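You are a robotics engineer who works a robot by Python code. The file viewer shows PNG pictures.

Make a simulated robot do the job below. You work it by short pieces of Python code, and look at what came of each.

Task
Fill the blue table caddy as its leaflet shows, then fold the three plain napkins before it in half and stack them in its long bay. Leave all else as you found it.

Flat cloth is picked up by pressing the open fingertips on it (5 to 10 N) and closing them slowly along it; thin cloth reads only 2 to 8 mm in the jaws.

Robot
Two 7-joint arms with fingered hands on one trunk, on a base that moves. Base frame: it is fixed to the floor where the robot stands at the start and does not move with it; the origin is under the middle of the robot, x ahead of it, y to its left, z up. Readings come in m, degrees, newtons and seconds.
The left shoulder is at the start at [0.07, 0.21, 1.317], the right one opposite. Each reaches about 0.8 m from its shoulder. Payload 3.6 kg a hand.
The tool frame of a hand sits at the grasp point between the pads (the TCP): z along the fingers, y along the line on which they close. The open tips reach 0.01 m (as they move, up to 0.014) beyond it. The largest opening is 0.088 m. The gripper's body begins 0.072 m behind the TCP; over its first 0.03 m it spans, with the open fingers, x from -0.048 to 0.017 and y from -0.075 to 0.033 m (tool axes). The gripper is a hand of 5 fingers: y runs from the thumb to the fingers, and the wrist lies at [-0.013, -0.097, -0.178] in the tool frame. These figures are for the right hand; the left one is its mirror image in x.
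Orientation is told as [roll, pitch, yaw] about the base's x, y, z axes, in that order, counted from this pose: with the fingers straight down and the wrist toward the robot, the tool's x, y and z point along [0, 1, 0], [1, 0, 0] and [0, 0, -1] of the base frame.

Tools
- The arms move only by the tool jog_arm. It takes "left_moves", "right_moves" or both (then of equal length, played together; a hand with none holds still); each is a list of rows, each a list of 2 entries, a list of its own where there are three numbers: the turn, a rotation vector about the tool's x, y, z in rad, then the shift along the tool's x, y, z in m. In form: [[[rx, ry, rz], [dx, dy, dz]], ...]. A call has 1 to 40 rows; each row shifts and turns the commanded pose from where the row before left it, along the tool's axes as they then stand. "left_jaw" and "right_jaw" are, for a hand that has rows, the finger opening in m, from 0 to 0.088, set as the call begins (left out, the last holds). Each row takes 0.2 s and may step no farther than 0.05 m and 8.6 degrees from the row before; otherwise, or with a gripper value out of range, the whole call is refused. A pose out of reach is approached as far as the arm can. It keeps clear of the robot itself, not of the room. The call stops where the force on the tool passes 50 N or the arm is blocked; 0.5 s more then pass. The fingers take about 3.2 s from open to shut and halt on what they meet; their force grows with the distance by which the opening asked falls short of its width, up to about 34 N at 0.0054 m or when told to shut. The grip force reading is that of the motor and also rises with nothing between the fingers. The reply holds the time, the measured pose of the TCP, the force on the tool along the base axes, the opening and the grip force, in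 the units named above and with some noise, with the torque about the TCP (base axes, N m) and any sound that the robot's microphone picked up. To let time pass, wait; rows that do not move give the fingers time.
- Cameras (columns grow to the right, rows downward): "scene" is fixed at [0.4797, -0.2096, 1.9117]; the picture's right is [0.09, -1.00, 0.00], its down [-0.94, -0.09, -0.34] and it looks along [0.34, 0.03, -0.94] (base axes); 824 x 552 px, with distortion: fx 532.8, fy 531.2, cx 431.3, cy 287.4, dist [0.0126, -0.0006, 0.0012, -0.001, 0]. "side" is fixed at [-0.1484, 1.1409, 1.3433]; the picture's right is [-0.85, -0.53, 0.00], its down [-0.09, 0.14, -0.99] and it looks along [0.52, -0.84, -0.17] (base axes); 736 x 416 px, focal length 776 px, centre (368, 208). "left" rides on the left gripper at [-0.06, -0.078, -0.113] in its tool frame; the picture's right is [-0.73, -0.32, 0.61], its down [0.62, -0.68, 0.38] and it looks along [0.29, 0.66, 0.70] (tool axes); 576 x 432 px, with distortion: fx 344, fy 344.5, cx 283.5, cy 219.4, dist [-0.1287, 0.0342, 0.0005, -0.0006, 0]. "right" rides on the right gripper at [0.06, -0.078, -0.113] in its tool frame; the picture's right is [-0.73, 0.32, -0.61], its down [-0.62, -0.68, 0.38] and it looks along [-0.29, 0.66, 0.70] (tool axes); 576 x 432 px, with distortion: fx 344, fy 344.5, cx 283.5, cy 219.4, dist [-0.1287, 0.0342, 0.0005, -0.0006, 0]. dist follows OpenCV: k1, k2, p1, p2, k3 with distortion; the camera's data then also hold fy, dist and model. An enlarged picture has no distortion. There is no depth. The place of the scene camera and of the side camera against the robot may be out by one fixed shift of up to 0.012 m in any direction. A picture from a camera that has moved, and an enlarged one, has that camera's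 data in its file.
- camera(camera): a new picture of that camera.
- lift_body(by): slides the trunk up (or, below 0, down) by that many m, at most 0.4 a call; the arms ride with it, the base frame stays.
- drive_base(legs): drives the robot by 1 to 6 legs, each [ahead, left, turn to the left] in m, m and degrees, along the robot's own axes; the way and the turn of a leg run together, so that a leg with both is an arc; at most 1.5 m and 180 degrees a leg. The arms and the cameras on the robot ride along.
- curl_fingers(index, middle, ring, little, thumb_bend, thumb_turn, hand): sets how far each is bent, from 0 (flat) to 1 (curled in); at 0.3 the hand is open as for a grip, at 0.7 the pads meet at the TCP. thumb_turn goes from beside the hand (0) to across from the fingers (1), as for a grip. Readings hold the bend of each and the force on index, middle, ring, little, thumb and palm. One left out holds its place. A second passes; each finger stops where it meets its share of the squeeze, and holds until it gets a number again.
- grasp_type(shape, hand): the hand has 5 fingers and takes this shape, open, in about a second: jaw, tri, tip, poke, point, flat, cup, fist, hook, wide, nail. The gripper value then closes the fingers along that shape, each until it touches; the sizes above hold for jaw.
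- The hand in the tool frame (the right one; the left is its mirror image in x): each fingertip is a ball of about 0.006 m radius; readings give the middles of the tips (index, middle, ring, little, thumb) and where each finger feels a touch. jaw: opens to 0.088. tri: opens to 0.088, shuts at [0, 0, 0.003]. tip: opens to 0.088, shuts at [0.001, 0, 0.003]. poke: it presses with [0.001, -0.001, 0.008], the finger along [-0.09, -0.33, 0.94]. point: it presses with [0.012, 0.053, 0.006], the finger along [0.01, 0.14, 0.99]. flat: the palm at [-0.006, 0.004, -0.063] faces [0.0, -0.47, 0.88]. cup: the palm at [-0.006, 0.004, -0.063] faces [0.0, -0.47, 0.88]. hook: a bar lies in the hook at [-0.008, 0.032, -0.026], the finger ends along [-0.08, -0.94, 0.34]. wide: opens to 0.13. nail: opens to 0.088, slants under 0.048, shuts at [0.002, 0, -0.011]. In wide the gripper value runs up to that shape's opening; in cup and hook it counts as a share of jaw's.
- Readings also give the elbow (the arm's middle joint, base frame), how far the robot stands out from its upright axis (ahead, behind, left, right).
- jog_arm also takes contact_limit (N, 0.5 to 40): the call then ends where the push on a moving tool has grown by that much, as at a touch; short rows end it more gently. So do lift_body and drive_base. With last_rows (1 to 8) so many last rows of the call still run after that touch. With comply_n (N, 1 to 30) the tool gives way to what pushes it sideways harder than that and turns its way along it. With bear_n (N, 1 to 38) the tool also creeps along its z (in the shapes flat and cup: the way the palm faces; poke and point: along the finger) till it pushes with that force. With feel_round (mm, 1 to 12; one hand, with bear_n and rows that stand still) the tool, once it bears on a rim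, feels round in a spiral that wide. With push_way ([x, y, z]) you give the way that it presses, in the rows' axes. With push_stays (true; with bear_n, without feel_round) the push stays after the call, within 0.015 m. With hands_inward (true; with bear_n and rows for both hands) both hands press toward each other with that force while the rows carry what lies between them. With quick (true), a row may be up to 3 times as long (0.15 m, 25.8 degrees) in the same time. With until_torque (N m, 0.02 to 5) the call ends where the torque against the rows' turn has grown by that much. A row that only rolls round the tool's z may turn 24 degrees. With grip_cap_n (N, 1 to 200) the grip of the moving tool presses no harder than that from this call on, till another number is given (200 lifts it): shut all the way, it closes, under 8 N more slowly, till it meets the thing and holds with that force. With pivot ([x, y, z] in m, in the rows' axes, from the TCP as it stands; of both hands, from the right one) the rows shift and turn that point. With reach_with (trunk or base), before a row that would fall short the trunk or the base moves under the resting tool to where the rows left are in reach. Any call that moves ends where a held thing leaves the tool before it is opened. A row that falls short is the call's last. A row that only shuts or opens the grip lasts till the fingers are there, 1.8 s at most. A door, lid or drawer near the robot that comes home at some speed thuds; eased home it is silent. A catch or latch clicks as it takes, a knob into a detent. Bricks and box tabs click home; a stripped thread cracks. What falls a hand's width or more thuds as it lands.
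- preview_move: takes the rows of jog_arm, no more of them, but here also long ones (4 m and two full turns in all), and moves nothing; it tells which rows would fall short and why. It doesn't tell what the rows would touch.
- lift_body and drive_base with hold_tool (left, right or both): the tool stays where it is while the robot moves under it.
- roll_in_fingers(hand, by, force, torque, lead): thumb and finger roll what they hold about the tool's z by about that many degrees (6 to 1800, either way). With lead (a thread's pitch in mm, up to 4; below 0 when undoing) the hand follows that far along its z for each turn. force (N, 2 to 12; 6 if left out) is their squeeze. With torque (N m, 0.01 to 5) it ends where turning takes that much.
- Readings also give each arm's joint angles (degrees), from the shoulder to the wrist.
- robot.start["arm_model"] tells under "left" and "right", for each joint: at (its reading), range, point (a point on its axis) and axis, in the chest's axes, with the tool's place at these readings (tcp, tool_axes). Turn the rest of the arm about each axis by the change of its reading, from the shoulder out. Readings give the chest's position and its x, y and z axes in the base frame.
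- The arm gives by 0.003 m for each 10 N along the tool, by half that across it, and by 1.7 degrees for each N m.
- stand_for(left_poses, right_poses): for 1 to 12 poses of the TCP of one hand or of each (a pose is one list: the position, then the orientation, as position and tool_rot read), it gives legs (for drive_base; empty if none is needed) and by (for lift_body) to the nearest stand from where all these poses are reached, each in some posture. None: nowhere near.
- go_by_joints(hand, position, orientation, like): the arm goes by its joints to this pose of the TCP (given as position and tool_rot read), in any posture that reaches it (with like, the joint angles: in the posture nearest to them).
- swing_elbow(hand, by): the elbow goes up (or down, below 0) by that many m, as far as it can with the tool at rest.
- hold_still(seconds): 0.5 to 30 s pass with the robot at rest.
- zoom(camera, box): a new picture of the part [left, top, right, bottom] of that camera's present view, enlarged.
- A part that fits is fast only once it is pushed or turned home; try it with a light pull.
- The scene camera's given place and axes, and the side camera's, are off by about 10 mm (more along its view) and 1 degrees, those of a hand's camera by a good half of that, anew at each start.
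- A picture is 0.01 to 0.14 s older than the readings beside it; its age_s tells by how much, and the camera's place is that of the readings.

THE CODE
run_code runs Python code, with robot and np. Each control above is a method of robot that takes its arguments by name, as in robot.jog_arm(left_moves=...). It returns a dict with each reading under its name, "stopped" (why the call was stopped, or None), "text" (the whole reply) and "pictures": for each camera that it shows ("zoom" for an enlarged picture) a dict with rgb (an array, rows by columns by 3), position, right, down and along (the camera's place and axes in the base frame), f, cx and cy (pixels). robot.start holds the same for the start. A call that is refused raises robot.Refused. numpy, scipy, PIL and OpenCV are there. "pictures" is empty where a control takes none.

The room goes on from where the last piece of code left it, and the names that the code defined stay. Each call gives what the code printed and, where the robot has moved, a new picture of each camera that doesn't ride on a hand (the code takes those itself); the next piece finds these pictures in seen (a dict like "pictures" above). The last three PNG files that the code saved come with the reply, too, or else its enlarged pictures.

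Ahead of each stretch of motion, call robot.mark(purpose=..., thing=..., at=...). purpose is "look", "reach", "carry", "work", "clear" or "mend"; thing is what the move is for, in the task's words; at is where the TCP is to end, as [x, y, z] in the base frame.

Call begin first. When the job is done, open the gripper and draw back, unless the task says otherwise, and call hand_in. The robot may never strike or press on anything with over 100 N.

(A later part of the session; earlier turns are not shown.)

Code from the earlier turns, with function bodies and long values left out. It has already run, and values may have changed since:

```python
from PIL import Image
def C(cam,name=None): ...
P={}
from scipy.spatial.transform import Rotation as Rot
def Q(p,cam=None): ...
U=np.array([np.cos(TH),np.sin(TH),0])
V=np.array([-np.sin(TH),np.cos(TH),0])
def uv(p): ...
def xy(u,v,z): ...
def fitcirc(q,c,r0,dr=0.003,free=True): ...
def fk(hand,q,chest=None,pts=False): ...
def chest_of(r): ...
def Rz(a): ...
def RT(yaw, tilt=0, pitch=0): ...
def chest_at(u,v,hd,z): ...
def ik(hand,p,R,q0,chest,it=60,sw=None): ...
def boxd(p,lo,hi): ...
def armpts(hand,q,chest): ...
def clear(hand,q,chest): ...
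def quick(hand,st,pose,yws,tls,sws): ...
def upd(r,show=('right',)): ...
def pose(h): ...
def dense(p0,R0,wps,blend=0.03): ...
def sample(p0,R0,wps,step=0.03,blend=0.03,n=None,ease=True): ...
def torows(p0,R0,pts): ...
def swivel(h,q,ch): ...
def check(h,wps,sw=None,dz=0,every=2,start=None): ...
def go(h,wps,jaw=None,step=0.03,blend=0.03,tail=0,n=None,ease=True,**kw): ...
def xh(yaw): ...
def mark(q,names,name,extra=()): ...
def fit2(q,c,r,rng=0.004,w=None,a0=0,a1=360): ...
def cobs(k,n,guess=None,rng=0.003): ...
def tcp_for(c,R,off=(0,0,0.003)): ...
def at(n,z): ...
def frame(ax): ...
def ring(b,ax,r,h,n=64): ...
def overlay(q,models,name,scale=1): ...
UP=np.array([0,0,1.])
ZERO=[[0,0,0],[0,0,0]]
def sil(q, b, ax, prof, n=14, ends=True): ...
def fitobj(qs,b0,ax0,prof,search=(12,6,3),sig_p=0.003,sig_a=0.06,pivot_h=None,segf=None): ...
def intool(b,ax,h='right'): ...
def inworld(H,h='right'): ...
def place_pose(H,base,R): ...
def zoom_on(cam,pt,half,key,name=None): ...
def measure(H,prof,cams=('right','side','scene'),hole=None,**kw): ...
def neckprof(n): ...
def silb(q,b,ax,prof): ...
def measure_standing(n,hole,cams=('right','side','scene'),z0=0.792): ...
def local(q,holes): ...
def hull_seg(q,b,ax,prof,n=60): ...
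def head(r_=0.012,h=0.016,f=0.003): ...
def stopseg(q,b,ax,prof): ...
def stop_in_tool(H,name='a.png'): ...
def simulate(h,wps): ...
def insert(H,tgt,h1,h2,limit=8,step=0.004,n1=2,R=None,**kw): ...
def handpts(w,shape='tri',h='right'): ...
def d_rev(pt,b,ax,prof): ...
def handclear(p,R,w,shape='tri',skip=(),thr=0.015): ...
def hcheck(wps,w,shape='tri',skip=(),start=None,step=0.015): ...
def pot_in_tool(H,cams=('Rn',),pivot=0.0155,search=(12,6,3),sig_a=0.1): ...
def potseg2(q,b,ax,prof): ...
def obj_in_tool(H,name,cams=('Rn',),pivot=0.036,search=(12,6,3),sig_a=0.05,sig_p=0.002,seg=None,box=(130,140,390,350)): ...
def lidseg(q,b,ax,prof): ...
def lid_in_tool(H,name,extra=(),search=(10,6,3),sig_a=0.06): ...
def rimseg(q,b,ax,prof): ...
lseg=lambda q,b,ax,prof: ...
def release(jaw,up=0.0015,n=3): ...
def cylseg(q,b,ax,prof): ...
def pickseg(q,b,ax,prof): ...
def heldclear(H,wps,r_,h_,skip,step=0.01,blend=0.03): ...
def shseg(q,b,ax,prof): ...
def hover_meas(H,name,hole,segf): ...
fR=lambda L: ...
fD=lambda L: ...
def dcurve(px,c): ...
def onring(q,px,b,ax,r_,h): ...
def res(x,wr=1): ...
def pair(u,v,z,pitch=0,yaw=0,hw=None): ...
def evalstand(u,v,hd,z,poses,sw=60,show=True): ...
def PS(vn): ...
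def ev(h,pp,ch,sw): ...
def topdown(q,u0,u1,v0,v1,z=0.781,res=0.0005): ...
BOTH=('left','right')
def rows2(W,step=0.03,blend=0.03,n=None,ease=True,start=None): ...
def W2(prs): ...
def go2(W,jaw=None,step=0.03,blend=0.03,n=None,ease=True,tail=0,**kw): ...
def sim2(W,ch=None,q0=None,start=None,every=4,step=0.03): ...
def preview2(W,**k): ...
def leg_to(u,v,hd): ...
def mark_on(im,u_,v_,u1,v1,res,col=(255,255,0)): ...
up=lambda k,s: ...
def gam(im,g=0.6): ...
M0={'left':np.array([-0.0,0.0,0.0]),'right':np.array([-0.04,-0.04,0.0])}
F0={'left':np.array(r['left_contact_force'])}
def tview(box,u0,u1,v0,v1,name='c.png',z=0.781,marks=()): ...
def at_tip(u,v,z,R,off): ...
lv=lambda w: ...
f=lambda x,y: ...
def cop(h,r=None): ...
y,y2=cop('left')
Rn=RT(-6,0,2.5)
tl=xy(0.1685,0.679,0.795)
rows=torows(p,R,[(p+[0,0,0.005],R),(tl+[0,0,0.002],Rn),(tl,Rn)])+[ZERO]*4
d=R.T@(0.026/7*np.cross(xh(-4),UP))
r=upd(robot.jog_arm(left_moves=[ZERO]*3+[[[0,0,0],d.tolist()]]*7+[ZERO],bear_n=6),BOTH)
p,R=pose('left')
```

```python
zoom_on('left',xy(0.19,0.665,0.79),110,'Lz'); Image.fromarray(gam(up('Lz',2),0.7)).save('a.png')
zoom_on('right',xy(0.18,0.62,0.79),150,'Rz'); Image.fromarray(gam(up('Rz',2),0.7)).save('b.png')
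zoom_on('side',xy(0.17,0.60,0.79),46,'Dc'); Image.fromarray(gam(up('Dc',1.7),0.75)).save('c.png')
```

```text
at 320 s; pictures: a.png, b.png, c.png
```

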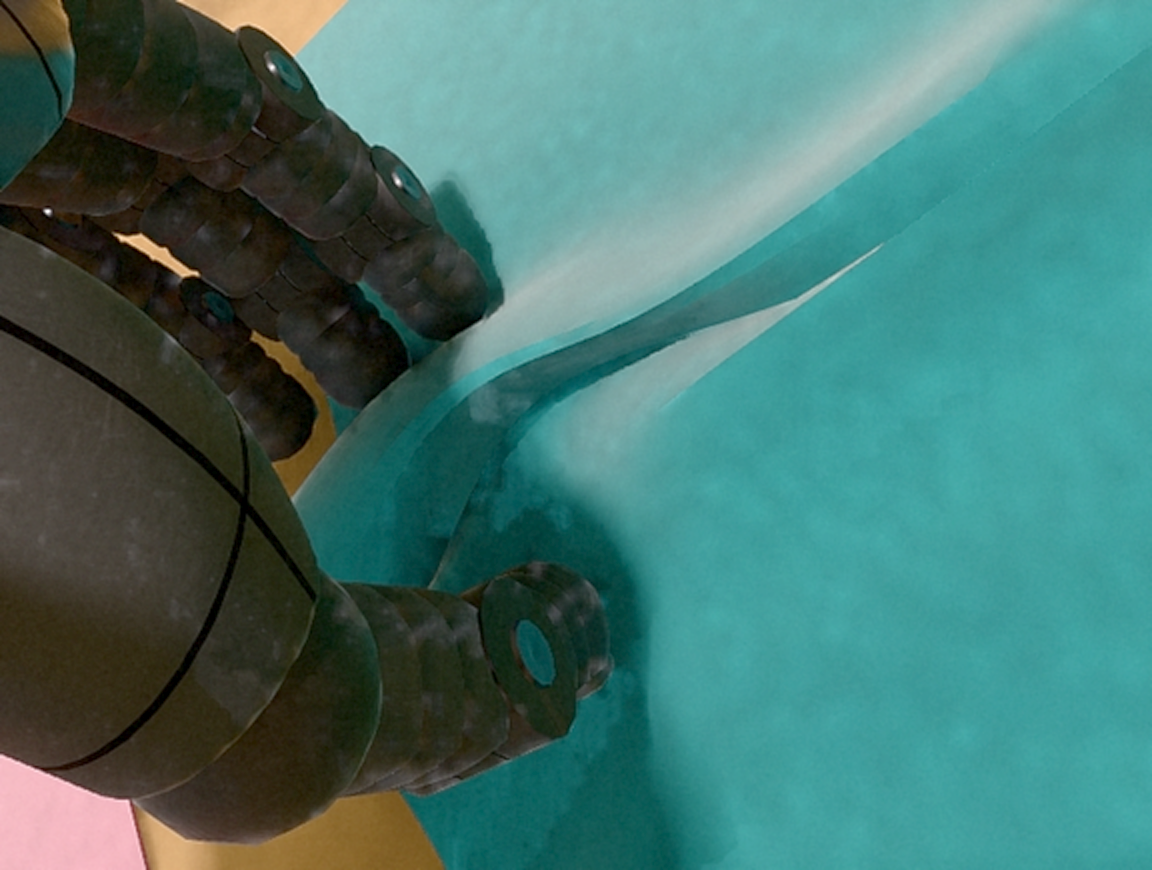

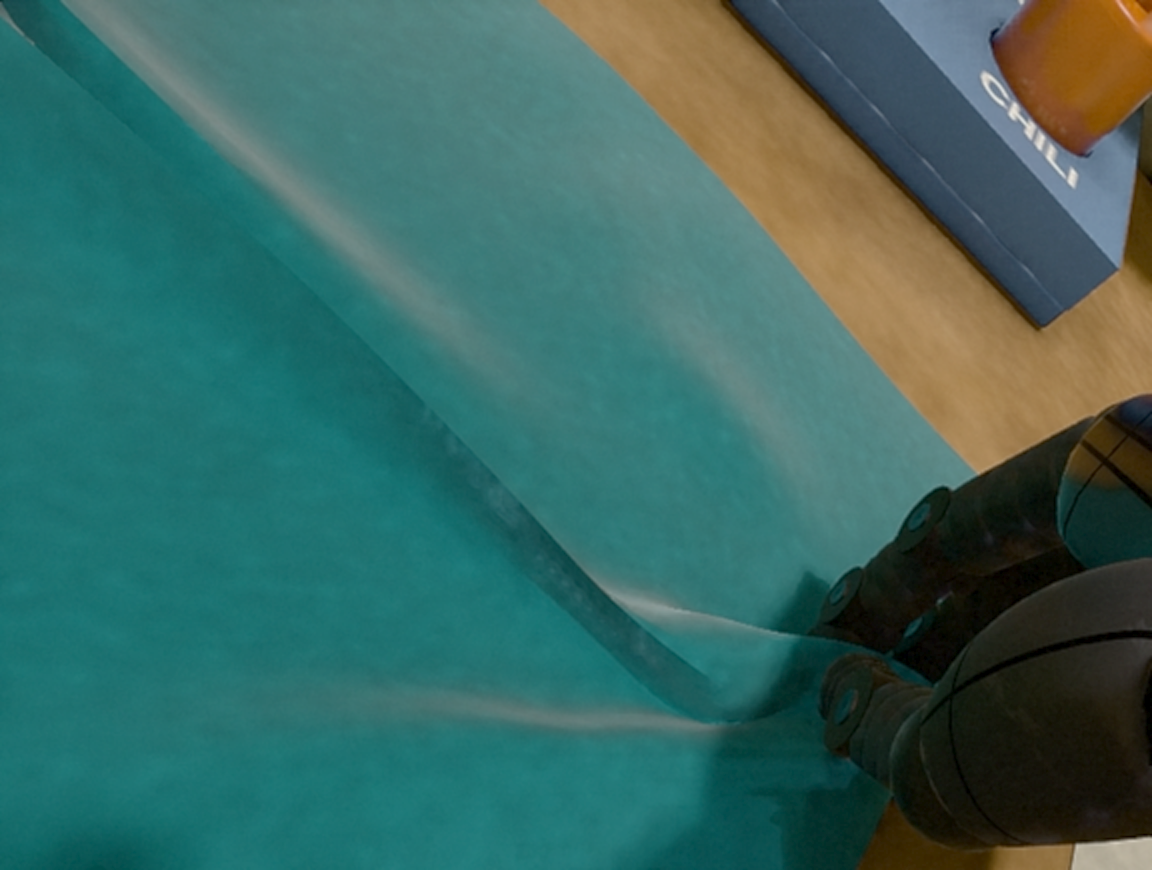

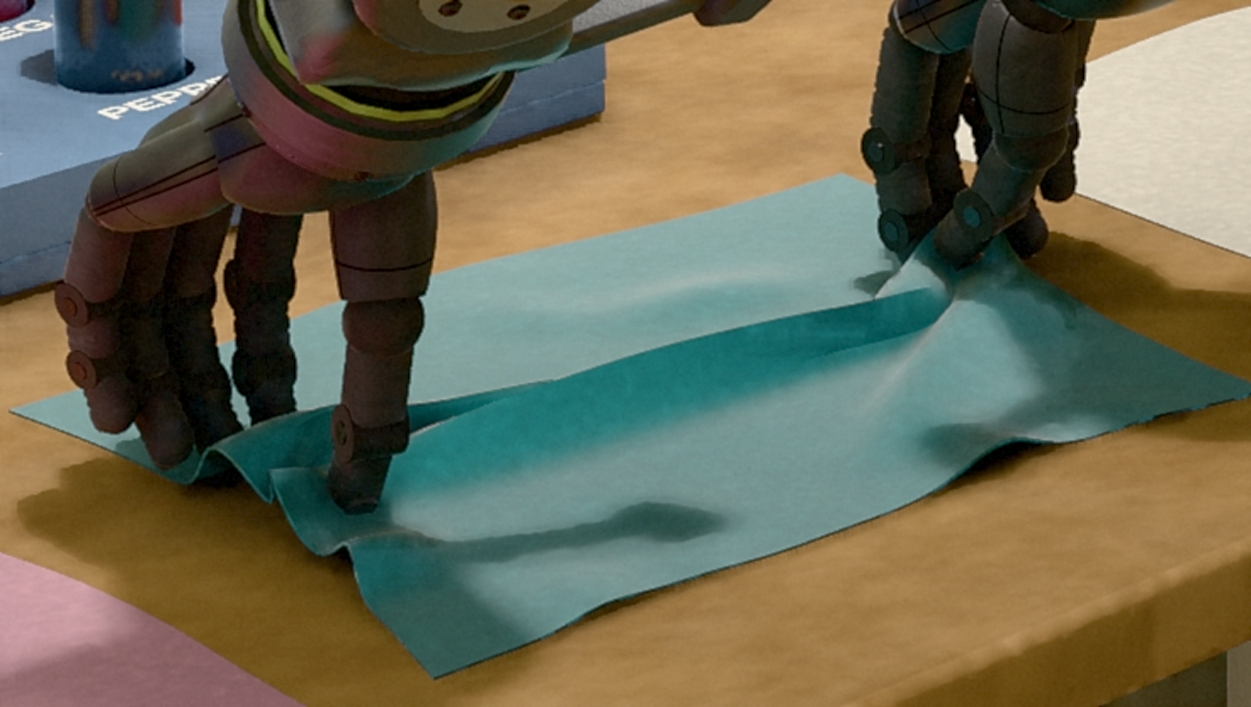

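```python
p,R=pose('left'); Rn=RT(-10,0,0.5); tl=xy(0.183,0.674,0.812)
robot.mark(purpose='mend',thing='teal napkin',at=xy(0.183,0.674,0.792).tolist())
rows=torows(p,R,[(p+[0,0,0.008],R),(p+[0,0,0.018]-0.003*U,Rn),(tl,Rn)])+[ZERO]
r=upd(robot.jog_arm(left_moves=rows),('left',)); print(r['left_fingertips'])
tview([200,225,420,372],0.0,0.32,0.42,0.76,marks=[uv(pose('left')[0])])
zoom_on('side',xy(0.18,0.69,0.79),24,'Dz'); Image.fromarray(gam(up('Dz',1.4),0.7)).save('b.png')
zoom_on('left',xy(0.19,0.665,0.79),110,'Lz'); Image.fromarray(gam(up('Lz',1.6),0.7)).save('a.png')
```

```text
left uvz [0.1834 0.6747 0.8107] rot [0.3, -0.8, -17.7] F [0.4, -0.3, -0.9] w 0.0352 g 0.0 q [61.8, 34.9, -109.9, 105.1, 12.2, -61.0, 95.0] elbow [0.039 0.955 1.13 ]
["left joints allow a turn about the tool's z of: [70.0, -90.0]"]
[[-0.0047, 0.0243, 0.0035], [0.0088, 0.0236, 0.0038], [0.0229, 0.0238, 0.0], [0.0357, 0.0262, -0.012], [0.0001, -0.0251, 0.0033]]
at 322 s; pictures: scene, side, c.png, b.png, a.png
```

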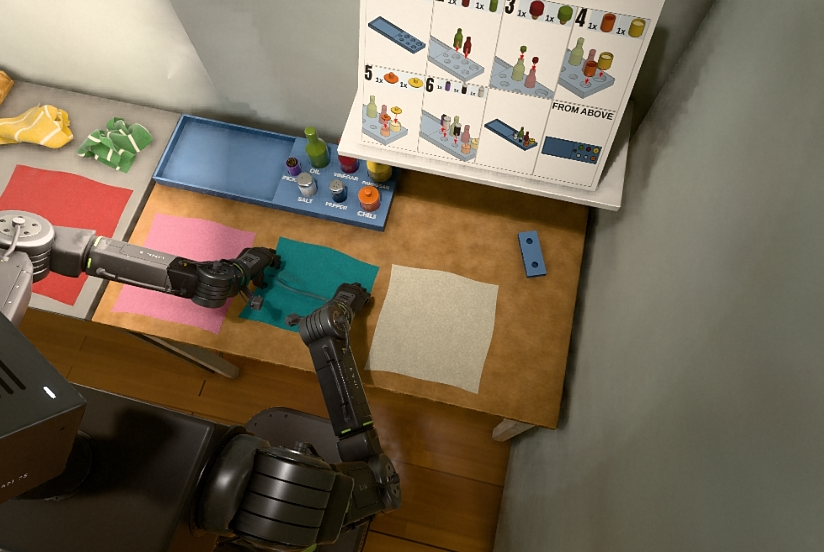

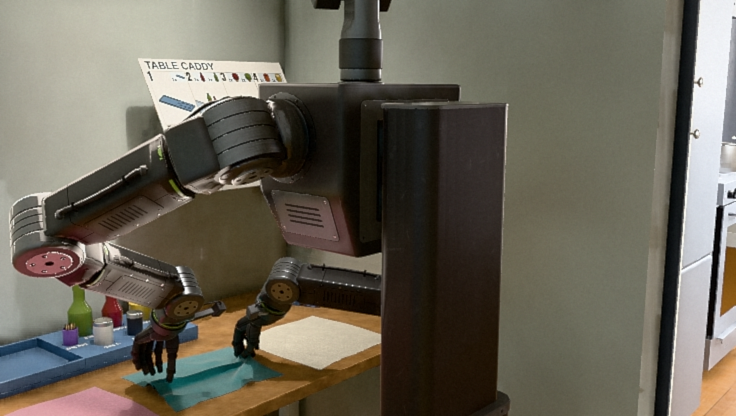

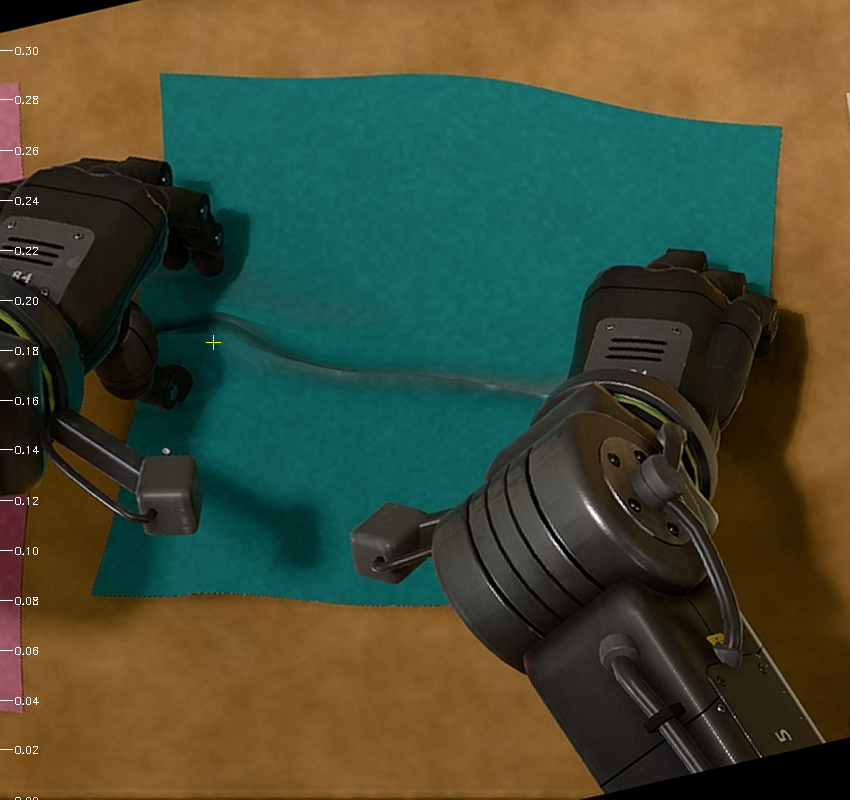

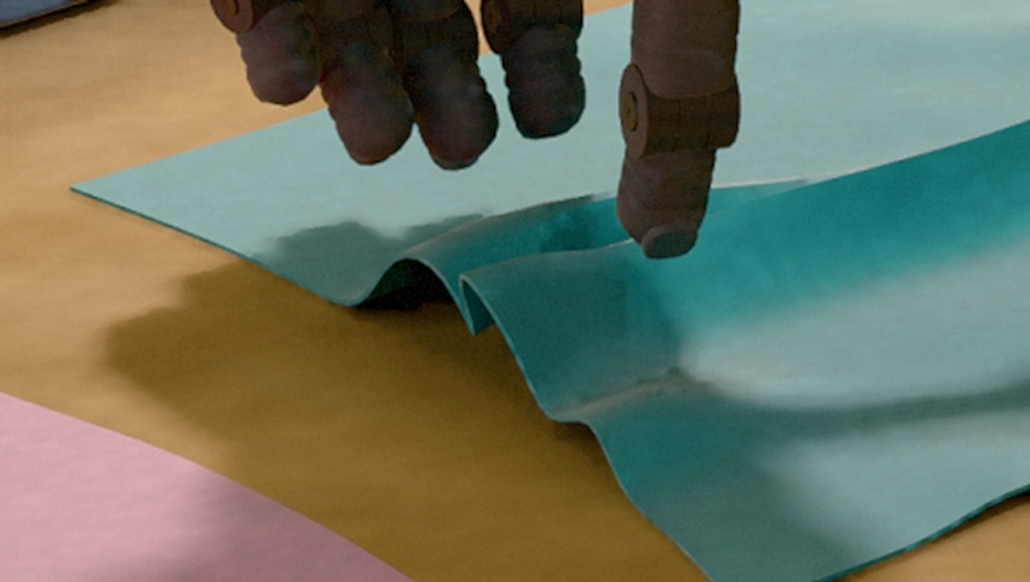

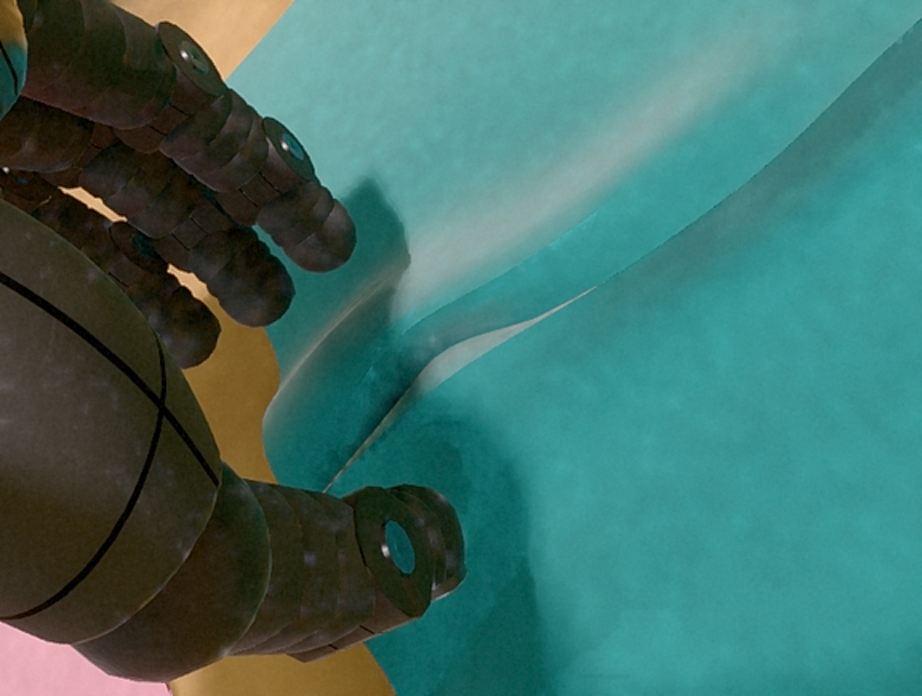

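```python
p,R=pose('left'); Rn=RT(-8,0,1.5); tl=xy(0.181,0.675,0.797)
robot.mark(purpose='mend',thing='teal napkin',at=xy(0.181,0.675,0.79).tolist())
rows=torows(p,R,[(tl+[0,0,0.014],Rn),(tl+[0,0,0.011],Rn),(tl+[0,0,0.005],Rn),(tl,Rn)])
r=upd(robot.jog_arm(left_moves=rows,left_jaw=0.024),('left',))
M0['left']=np.array(r['left_moment']); F0['left']=np.array(r['left_contact_force'])
r=upd(robot.jog_arm(left_moves=[ZERO]*5,bear_n=5),('left',)); print(r['left_fingertips']); cop('left')
zoom_on('side',xy(0.18,0.69,0.79),24,'Dz'); Image.fromarray(gam(up('Dz',1.4),0.7)).save('b.png')
zoom_on('left',xy(0.19,0.665,0.79),110,'Lz'); Image.fromarray(gam(up('Lz',1.6),0.7)).save('a.png')
```

```text
left uvz [0.1812 0.6752 0.7971] rot [0.0, -1.5, -15.9] F [0.0, -0.3, -0.1] w 0.0225 g 0.1 q [59.2, 34.2, -109.4, 103.2, 9.2, -61.4, 97.4] elbow [0.034 0.951 1.118]
["left joints allow a turn about the tool's z of: [350.0, -90.0]"]
left uvz [0.1809 0.6742 0.791 ] rot [-0.1, -1.5, -15.9] F [-0.7, 0.6, 6.2] w 0.023 g 0.1 q [58.4, 33.6, -109.3, 101.9, 8.7, -60.6, 97.6] elbow [0.032 0.949 1.115]
["left joints allow a turn about the tool's z of: [350.0, -90.0]"]
[[-0.0046, 0.0179, 0.0037], [0.0088, 0.0173, 0.0031], [0.0229, 0.0181, 0.0003], [0.0364, 0.0197, -0.011], [-0.0001, -0.0189, 0.0032]]
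left F tool [ 0.7 -0.8 -6.3] M tool [ 0.096 -0.028  0.029] cop y mm raw -14 no-side-force -32
at 324 s; pictures: scene, side, b.png, a.png
```

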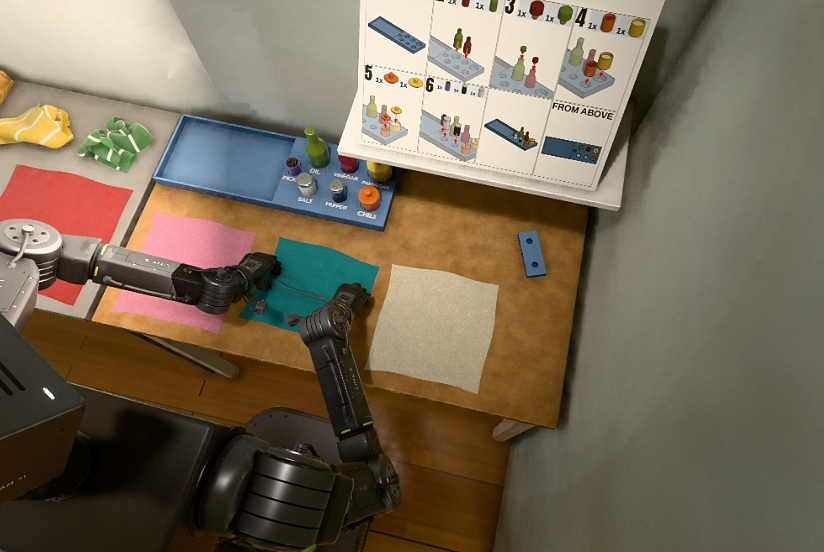

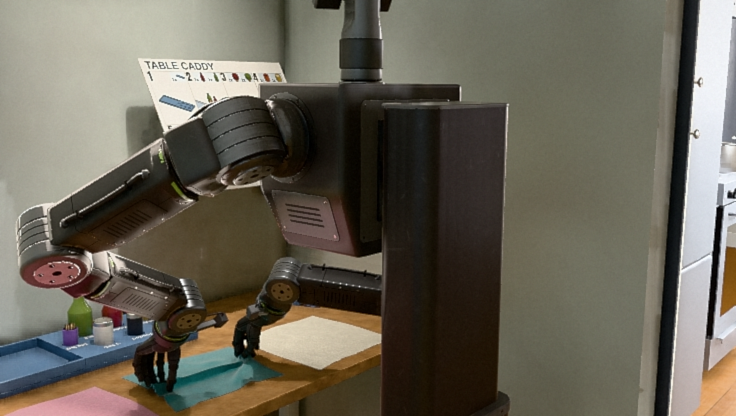

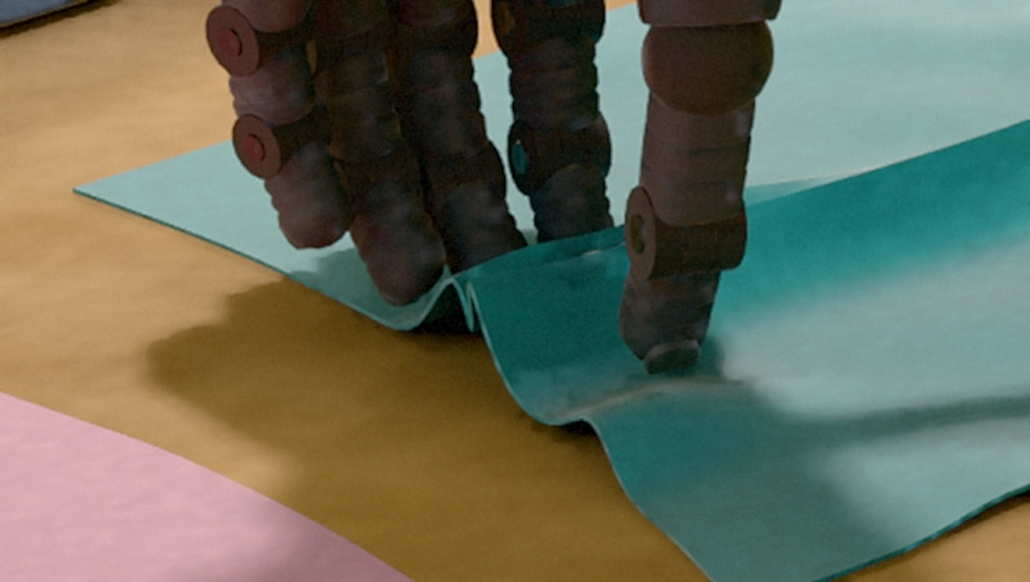

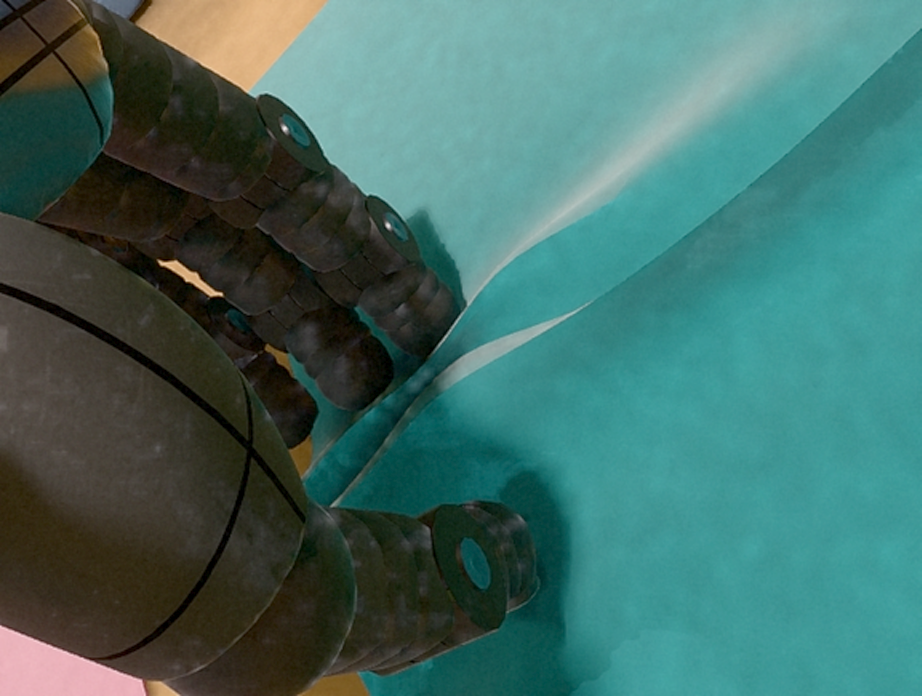

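```python
p,R=pose('left'); d=R.T@(0.001*np.cross(xh(-6),UP))
r=upd(robot.jog_arm(left_moves=[[[0,0,0],d.tolist()]]*3+[ZERO]*5,left_jaw=0.0,bear_n=5,grip_cap_n=15),BOTH); print(r['left_fingertips'],r['left_bend'])
zoom_on('side',xy(0.18,0.69,0.79),24,'Dz'); Image.fromarray(gam(up('Dz',1.4),0.7)).save('b.png')
zoom_on('left',xy(0.19,0.665,0.79),110,'Lz'); Image.fromarray(gam(up('Lz',1.6),0.7)).save('a.png')
tview([200,225,420,372],0.0,0.32,0.42,0.76,marks=[uv(pose('left')[0])])
```

```text
left uvz [0.1847 0.6737 0.7911] rot [-0.1, -1.6, -15.9] F [-0.3, 0.7, 5.9] w 0.0 g 14.9 q [58.5, 33.4, -109.0, 101.3, 8.9, -60.2, 97.2] elbow [0.033 0.948 1.115]
right uvz [0.1555 0.4884 0.7906] rot [-0.1, 0.1, -11.0] F [0.4, -0.1, 0.5] w 0.0165 g 34.2 q [-0.6, 14.3, -32.4, 105.1, -10.9, -67.1, 39.3] elbow [-0.193  0.328  0.963]
["left joints allow a turn about the tool's z of: [350.0, -90.0]"]
[[-0.0051, -0.0006, 0.004], [0.0077, -0.0002, 0.0037], [0.0232, -0.0013, 0.0011], [0.0362, -0.0002, -0.01], [0.0003, -0.0133, 0.0029]] [0.71, 0.72, 0.72, 0.72, 0.65, 1.0]
at 326 s; pictures: scene, side, b.png, a.png, c.png
```

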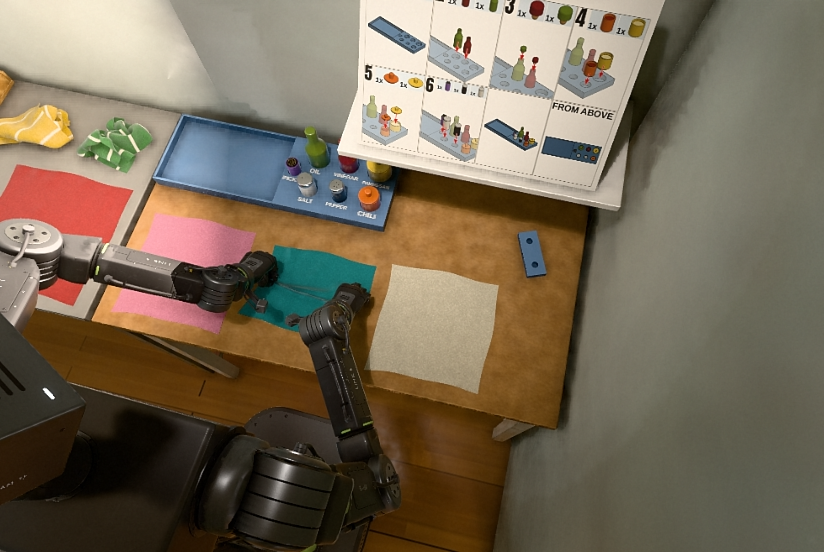

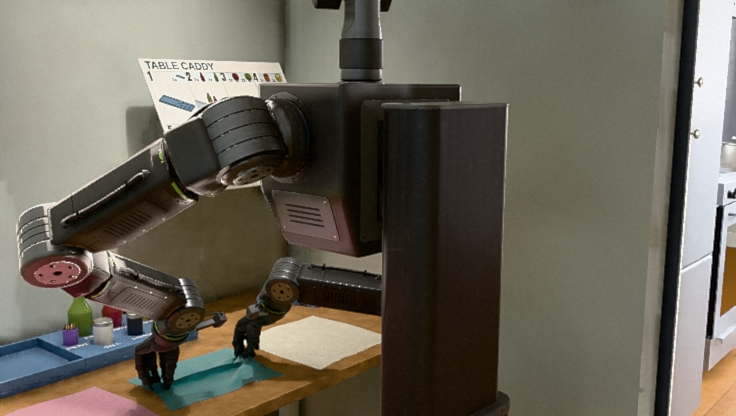

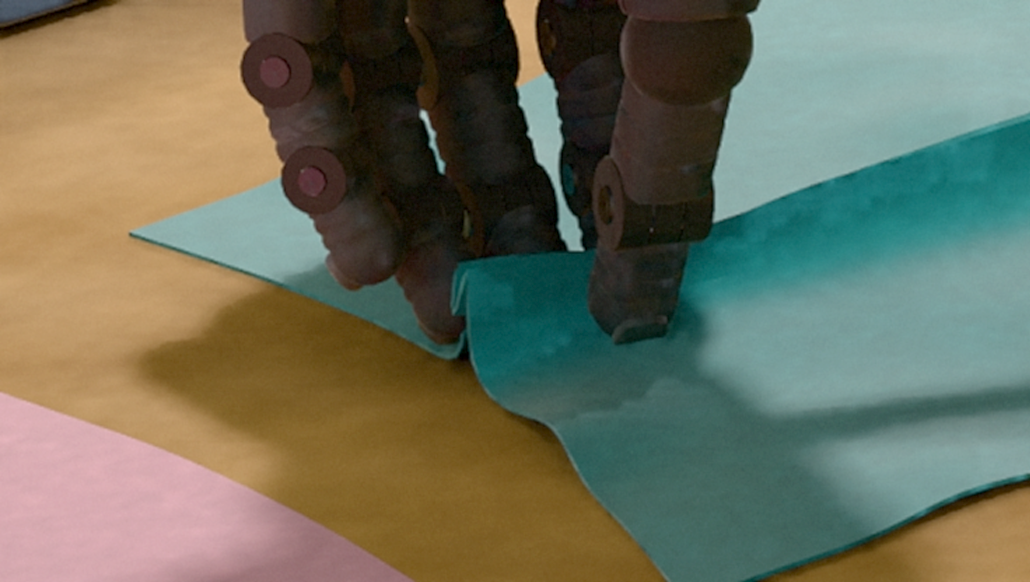

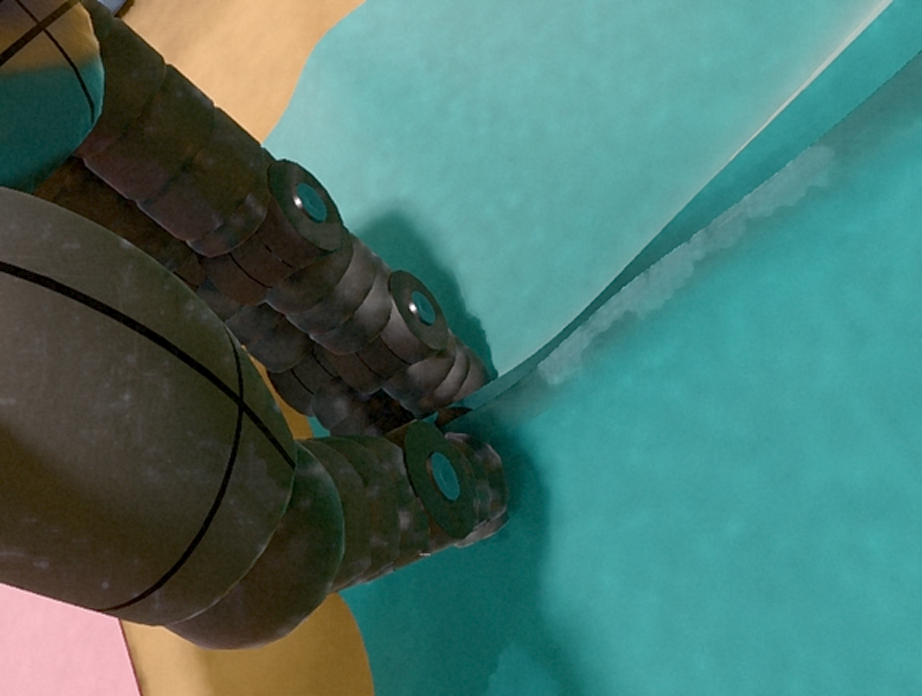

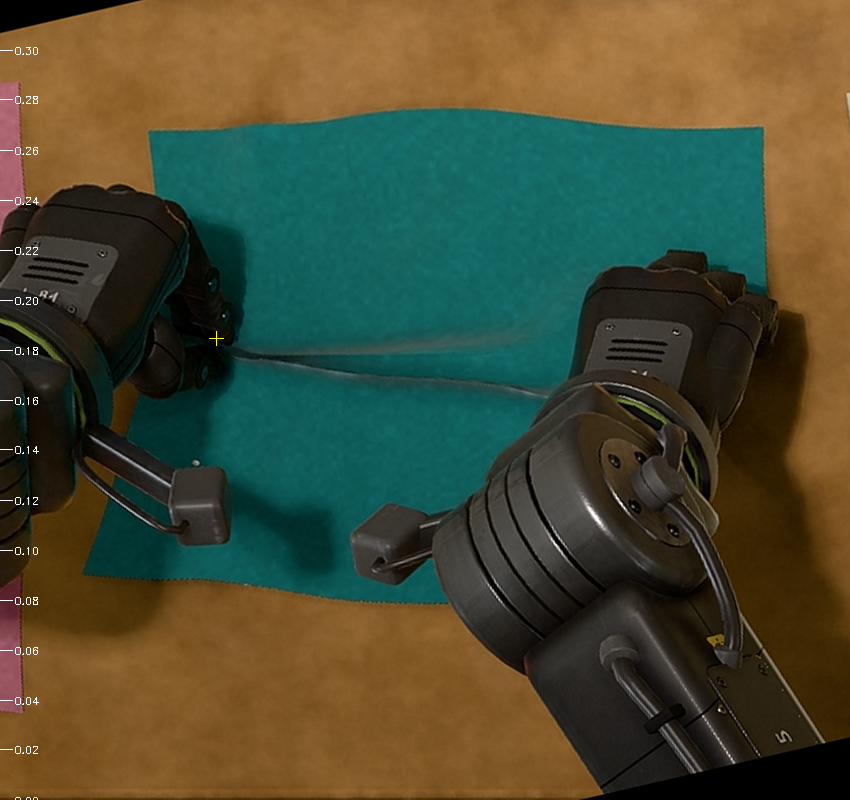

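```python
def set_hold(off):
    global HOLD; HOLD={}
    for h in BOTH:
        p,R=pose(h); HOLD[h]=dict(off=np.array(off[h]),yaw=np.degrees(np.arctan2(R[:,1]@V,R[:,1]@U)),c=p+R@np.array(off[h]))
    HOLD['hw']=np.linalg.norm((HOLD['left']['c']-HOLD['right']['c'])[:2])/2
    print({h:(uv(HOLD[h]['c']),round(HOLD[h]['yaw'],1)) for h in BOTH},HOLD['hw'])
def held(u,v,z,pitch,dl=(0,0,0),dr=(0,0,0),hw=None):
    out={}; hw=hw or HOLD['hw']
    for h,s,d in (('left',1,dl),('right',-1,dr)):
        R=Rot.from_rotvec(-np.radians(pitch)*V).as_matrix()@RT(HOLD[h]['yaw'],0,0)
        out[h]=(xy(u+d[0],v+s*hw+d[1],z+d[2])-R@HOLD[h]['off'],R)
    return out
set_hold(dict(left=(0,-0.007,0.003),right=(0.003,0.0185,-0.002)))
W=W2([held(0.177,0.581,0.83,2),held(0.20,0.581,0.915,14)]); sim2(W,every=2); preview2(W)
```

```text
{'left': (array([0.1779, 0.6747, 0.7879]), np.float64(-8.2)), 'right': (array([0.1741, 0.4904, 0.7926]), np.float64(-3.3))} 0.0921868774724103
 0 | l [0.18, 0.67, 0.8] e0.000 [59, 34, -109, 102, 10, -61, 97] sw92 wall0.39 sh0.29 | r [0.16, 0.49, 0.8] e0.000 [0, 14, -32, 106, -11, -68, 39] sw17 wall0.27 sh0.26 gap0.025
 2 | l [0.19, 0.67, 0.84] e0.000 [63, 36, -108, 110, 12, -66, 95] sw92 wall0.39 sh0.27 | r [0.16, 0.49, 0.84] e0.000 [0, 15, -32, 113, -11, -72, 38] sw18 wall0.27 sh0.24 gap0.025
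 4 | l [0.2, 0.67, 0.89] e0.000 [67, 38, -106, 117, 8, -72, 96] sw91 wall0.39 sh0.26 | r [0.18, 0.49, 0.89] e0.000 [1, 16, -31, 119, -14, -72, 38] sw18 wall0.27 sh0.22 gap0.025
 6 | l [0.21, 0.67, 0.92] e0.000 [68, 39, -106, 120, 7, -75, 96] sw91 wall0.39 sh0.25 | r [0.18, 0.49, 0.91] e0.000 [1, 16, -31, 122, -15, -73, 38] sw18 wall0.27 sh0.21 gap0.025
every row is in reach
left fingertips at the last pose, as now bent (base frame): [[0.888, 0.177, 0.914], [0.892, 0.19, 0.915], [0.894, 0.204, 0.917], [0.896, 0.217, 0.928], [0.878, 0.185, 0.912]]
right fingertips at the last pose, as now bent (base frame): [[0.864, 0.004, 0.911], [0.864, -0.012, 0.911], [0.855, -0.025, 0.913], [0.852, -0.038, 0.923], [0.855, 0.001, 0.918]]
at 326 s; pictures: scene, side
```

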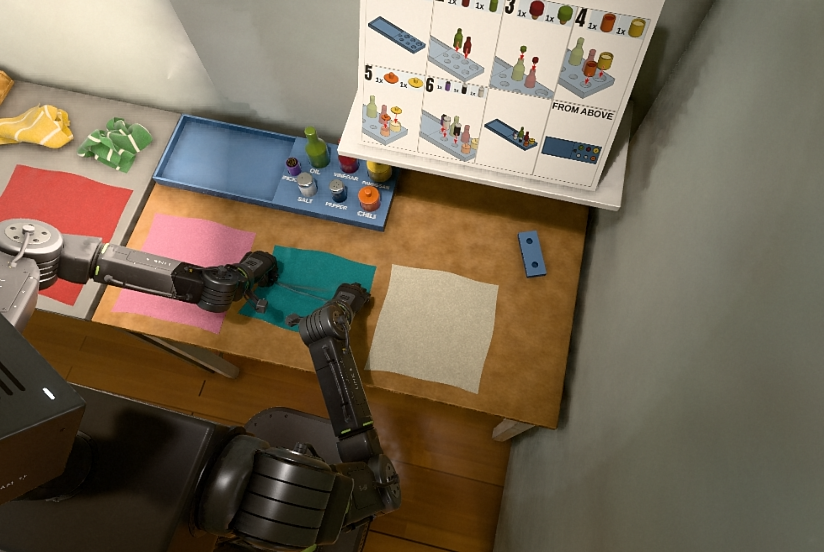

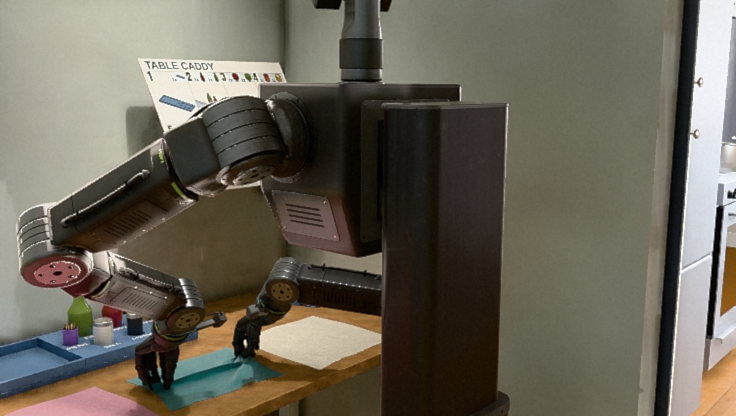

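```python
W=W2([held(0.177,0.5825,0.83,2)])
robot.mark(purpose='work',thing='teal napkin',at=W['right'][-1][0].tolist())
r=go2(W,n=6)
for h in BOTH: print(r[h+'_fingertips'])
zoom_on('side',xy(0.17,0.60,0.81),50,'Dc'); Image.fromarray(gam(up('Dc',1.6),0.75)).save('c.png')
P['Lc']=C('left'); P['Rc']=C('right'); Image.fromarray(gam(np.hstack([P['Lc']['rgb'],P['Rc']['rgb']]),0.75)).save('a.png')
```

```text
left uvz [0.1831 0.674  0.831 ] rot [0.1, -2.0, -15.9] F [0.1, -0.2, -0.6] w 0.0 g 15.2 q [61.5, 36.3, -107.1, 108.9, 12.0, -65.1, 94.7] elbow [0.035 0.962 1.131]
right uvz [0.1589 0.4883 0.8271] rot [0.2, -1.9, -10.9] F [0.4, 0.0, -0.1] w 0.0165 g 33.7 q [-0.4, 14.7, -31.7, 111.7, -10.7, -71.6, 38.0] elbow [-0.191  0.326  0.964]
["left joints allow a turn about the tool's z of: [70.0, -20.0]", "right joints allow a turn about the tool's z of: [30.0, -240.0]"]
   left err mm [-0.7  0.3 -2.2] deg 0.2 sw 91
   right err mm [ 0.5 -0.1 -0.3] deg 0.2 sw 17
   chest [-0.2723  0.6024  1.2645]
[[-0.0051, -0.0006, 0.004], [0.0077, -0.0002, 0.0037], [0.0232, -0.0013, 0.0011], [0.0362, -0.0002, -0.01], [0.0003, -0.0133, 0.0029]]
[[0.0077, 0.0223, 0.0032], [-0.009, 0.0246, 0.0041], [-0.023, 0.0194, 0.0], [-0.0361, 0.0219, -0.0098], [0.0032, 0.0162, -0.0066]]
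at 328 s; pictures: scene, side, c.png, a.png
```

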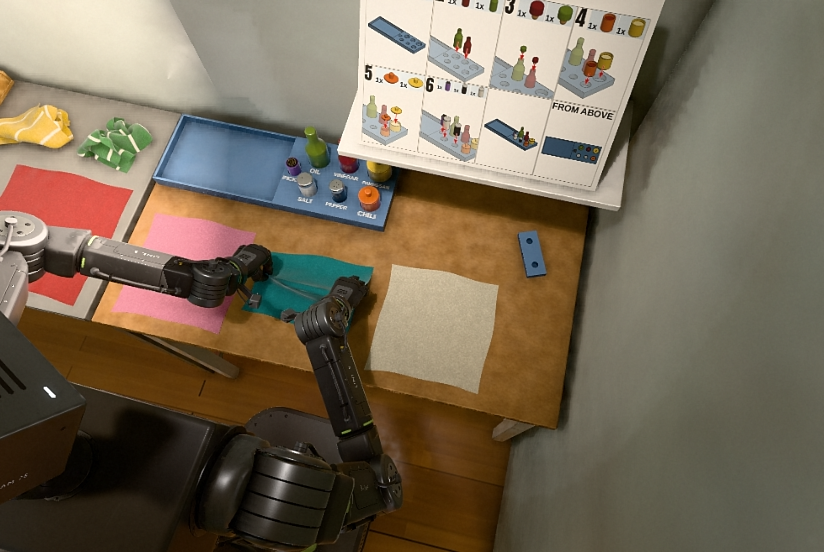

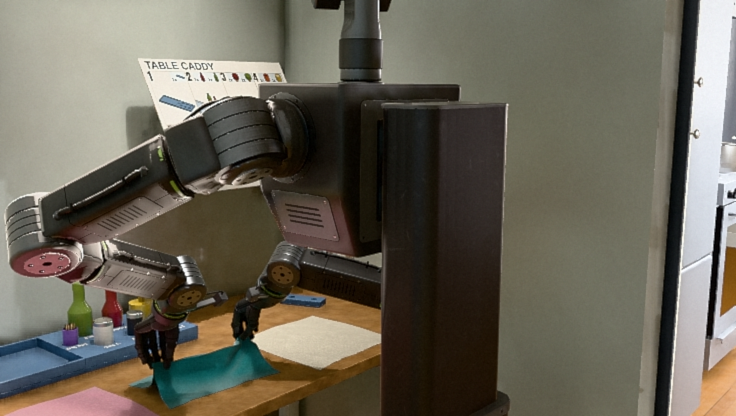

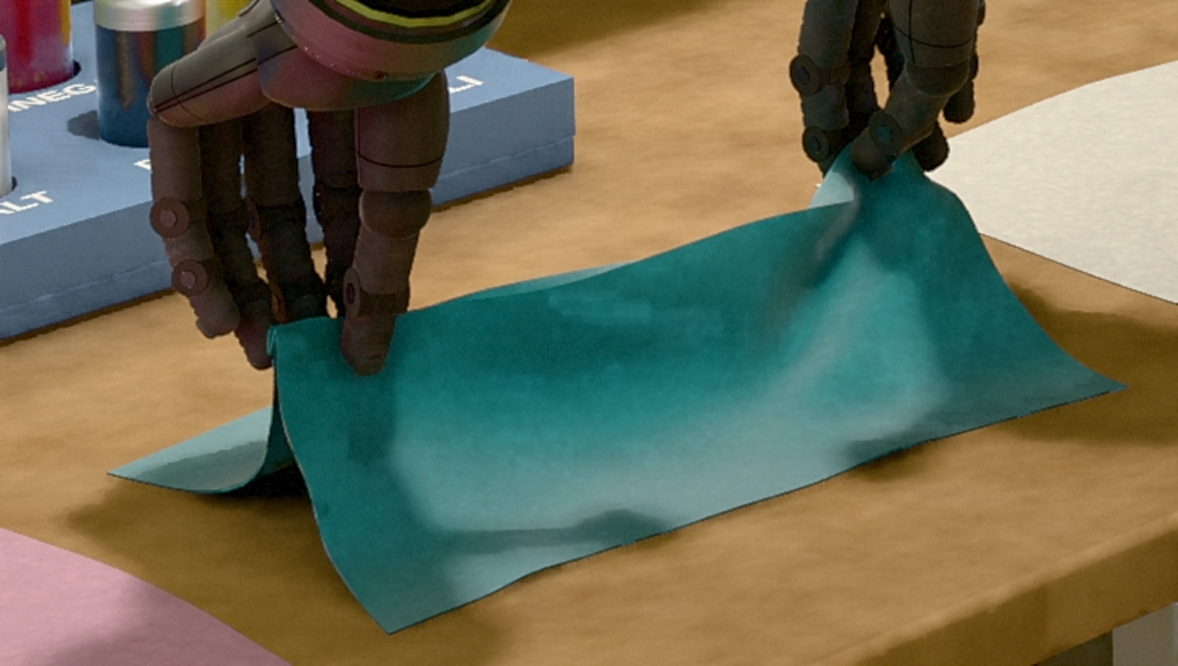

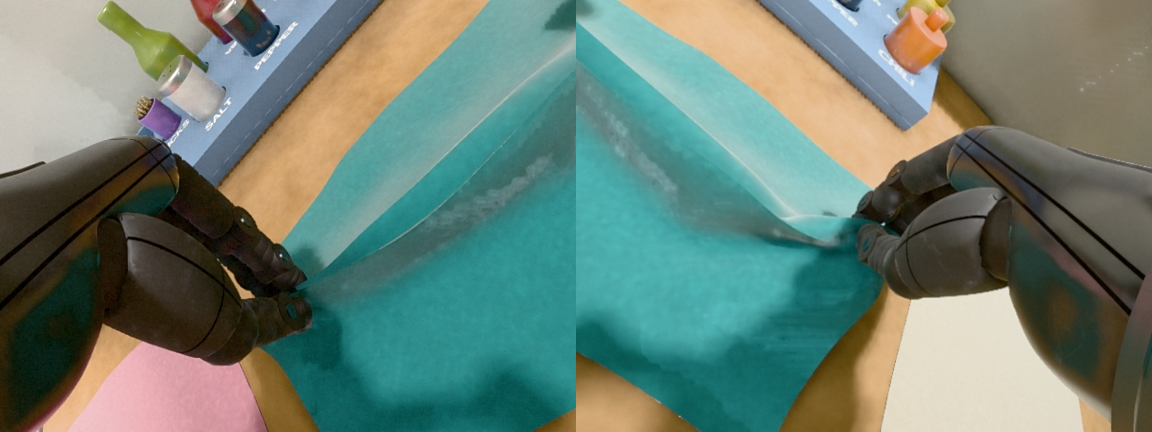

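```python
HOLD['hw']=0.094
W=W2([held(0.18,0.5825,0.875,6),held(0.205,0.5825,0.925,16)]); preview2(W)
robot.mark(purpose='work',thing='teal napkin',at=W['right'][-1][0].tolist())
r=go2(W,step=0.018,tail=2)
for h in BOTH: print(r[h+'_fingertips'])
zoom_on('side',xy(0.20,0.60,0.87),56,'Dc'); Image.fromarray(gam(up('Dc',1.6),0.75)).save('c.png')
P['Lc']=C('left'); P['Rc']=C('right'); Image.fromarray(gam(np.hstack([P['Lc']['rgb'],P['Rc']['rgb']]),0.75)).save('a.png')
```

```text
every row is in reach
left fingertips at the last pose, as now bent (base frame): [[0.894, 0.179, 0.927], [0.898, 0.192, 0.927], [0.9, 0.206, 0.93], [0.901, 0.219, 0.941], [0.884, 0.187, 0.924]]
right fingertips at the last pose, as now bent (base frame): [[0.868, 0.003, 0.921], [0.868, -0.013, 0.922], [0.86, -0.026, 0.923], [0.856, -0.039, 0.933], [0.859, 0.001, 0.928]]
left uvz [0.211  0.6752 0.93  ] rot [2.4, -15.6, -16.3] F [0.0, -0.2, -1.7] w 0.0 g 15.1 q [68.9, 40.1, -105.4, 121.2, 5.6, -75.5, 95.2] elbow [0.041 0.979 1.166]
right uvz [0.187  0.4871 0.9186] rot [0.9, -16.1, -11.1] F [0.4, 0.8, 0.1] w 0.0165 g 33.3 q [0.9, 15.3, -31.1, 123.1, -16.9, -71.9, 37.8] elbow [-0.185  0.322  0.965]
["left joints allow a turn about the tool's z of: [80.0, 0.0]", "right joints allow a turn about the tool's z of: [30.0, -290.0]"]
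   left err mm [ 0.2 -0.3  0.2] deg 0.2 sw 91
   right err mm [-0.6  0.6  0.7] deg 0.1 sw 17
   chest [-0.2722  0.6024  1.2643]
[[-0.0051, -0.0006, 0.004], [0.0077, -0.0002, 0.0037], [0.0232, -0.0013, 0.0011], [0.0362, -0.0002, -0.01], [0.0003, -0.0133, 0.0029]]
[[0.0077, 0.0223, 0.0032], [-0.009, 0.0246, 0.0041], [-0.023, 0.0194, 0.0], [-0.0361, 0.0219, -0.0098], [0.0033, 0.0157, -0.0068]]
at 331 s; pictures: scene, side, c.png, a.png
```

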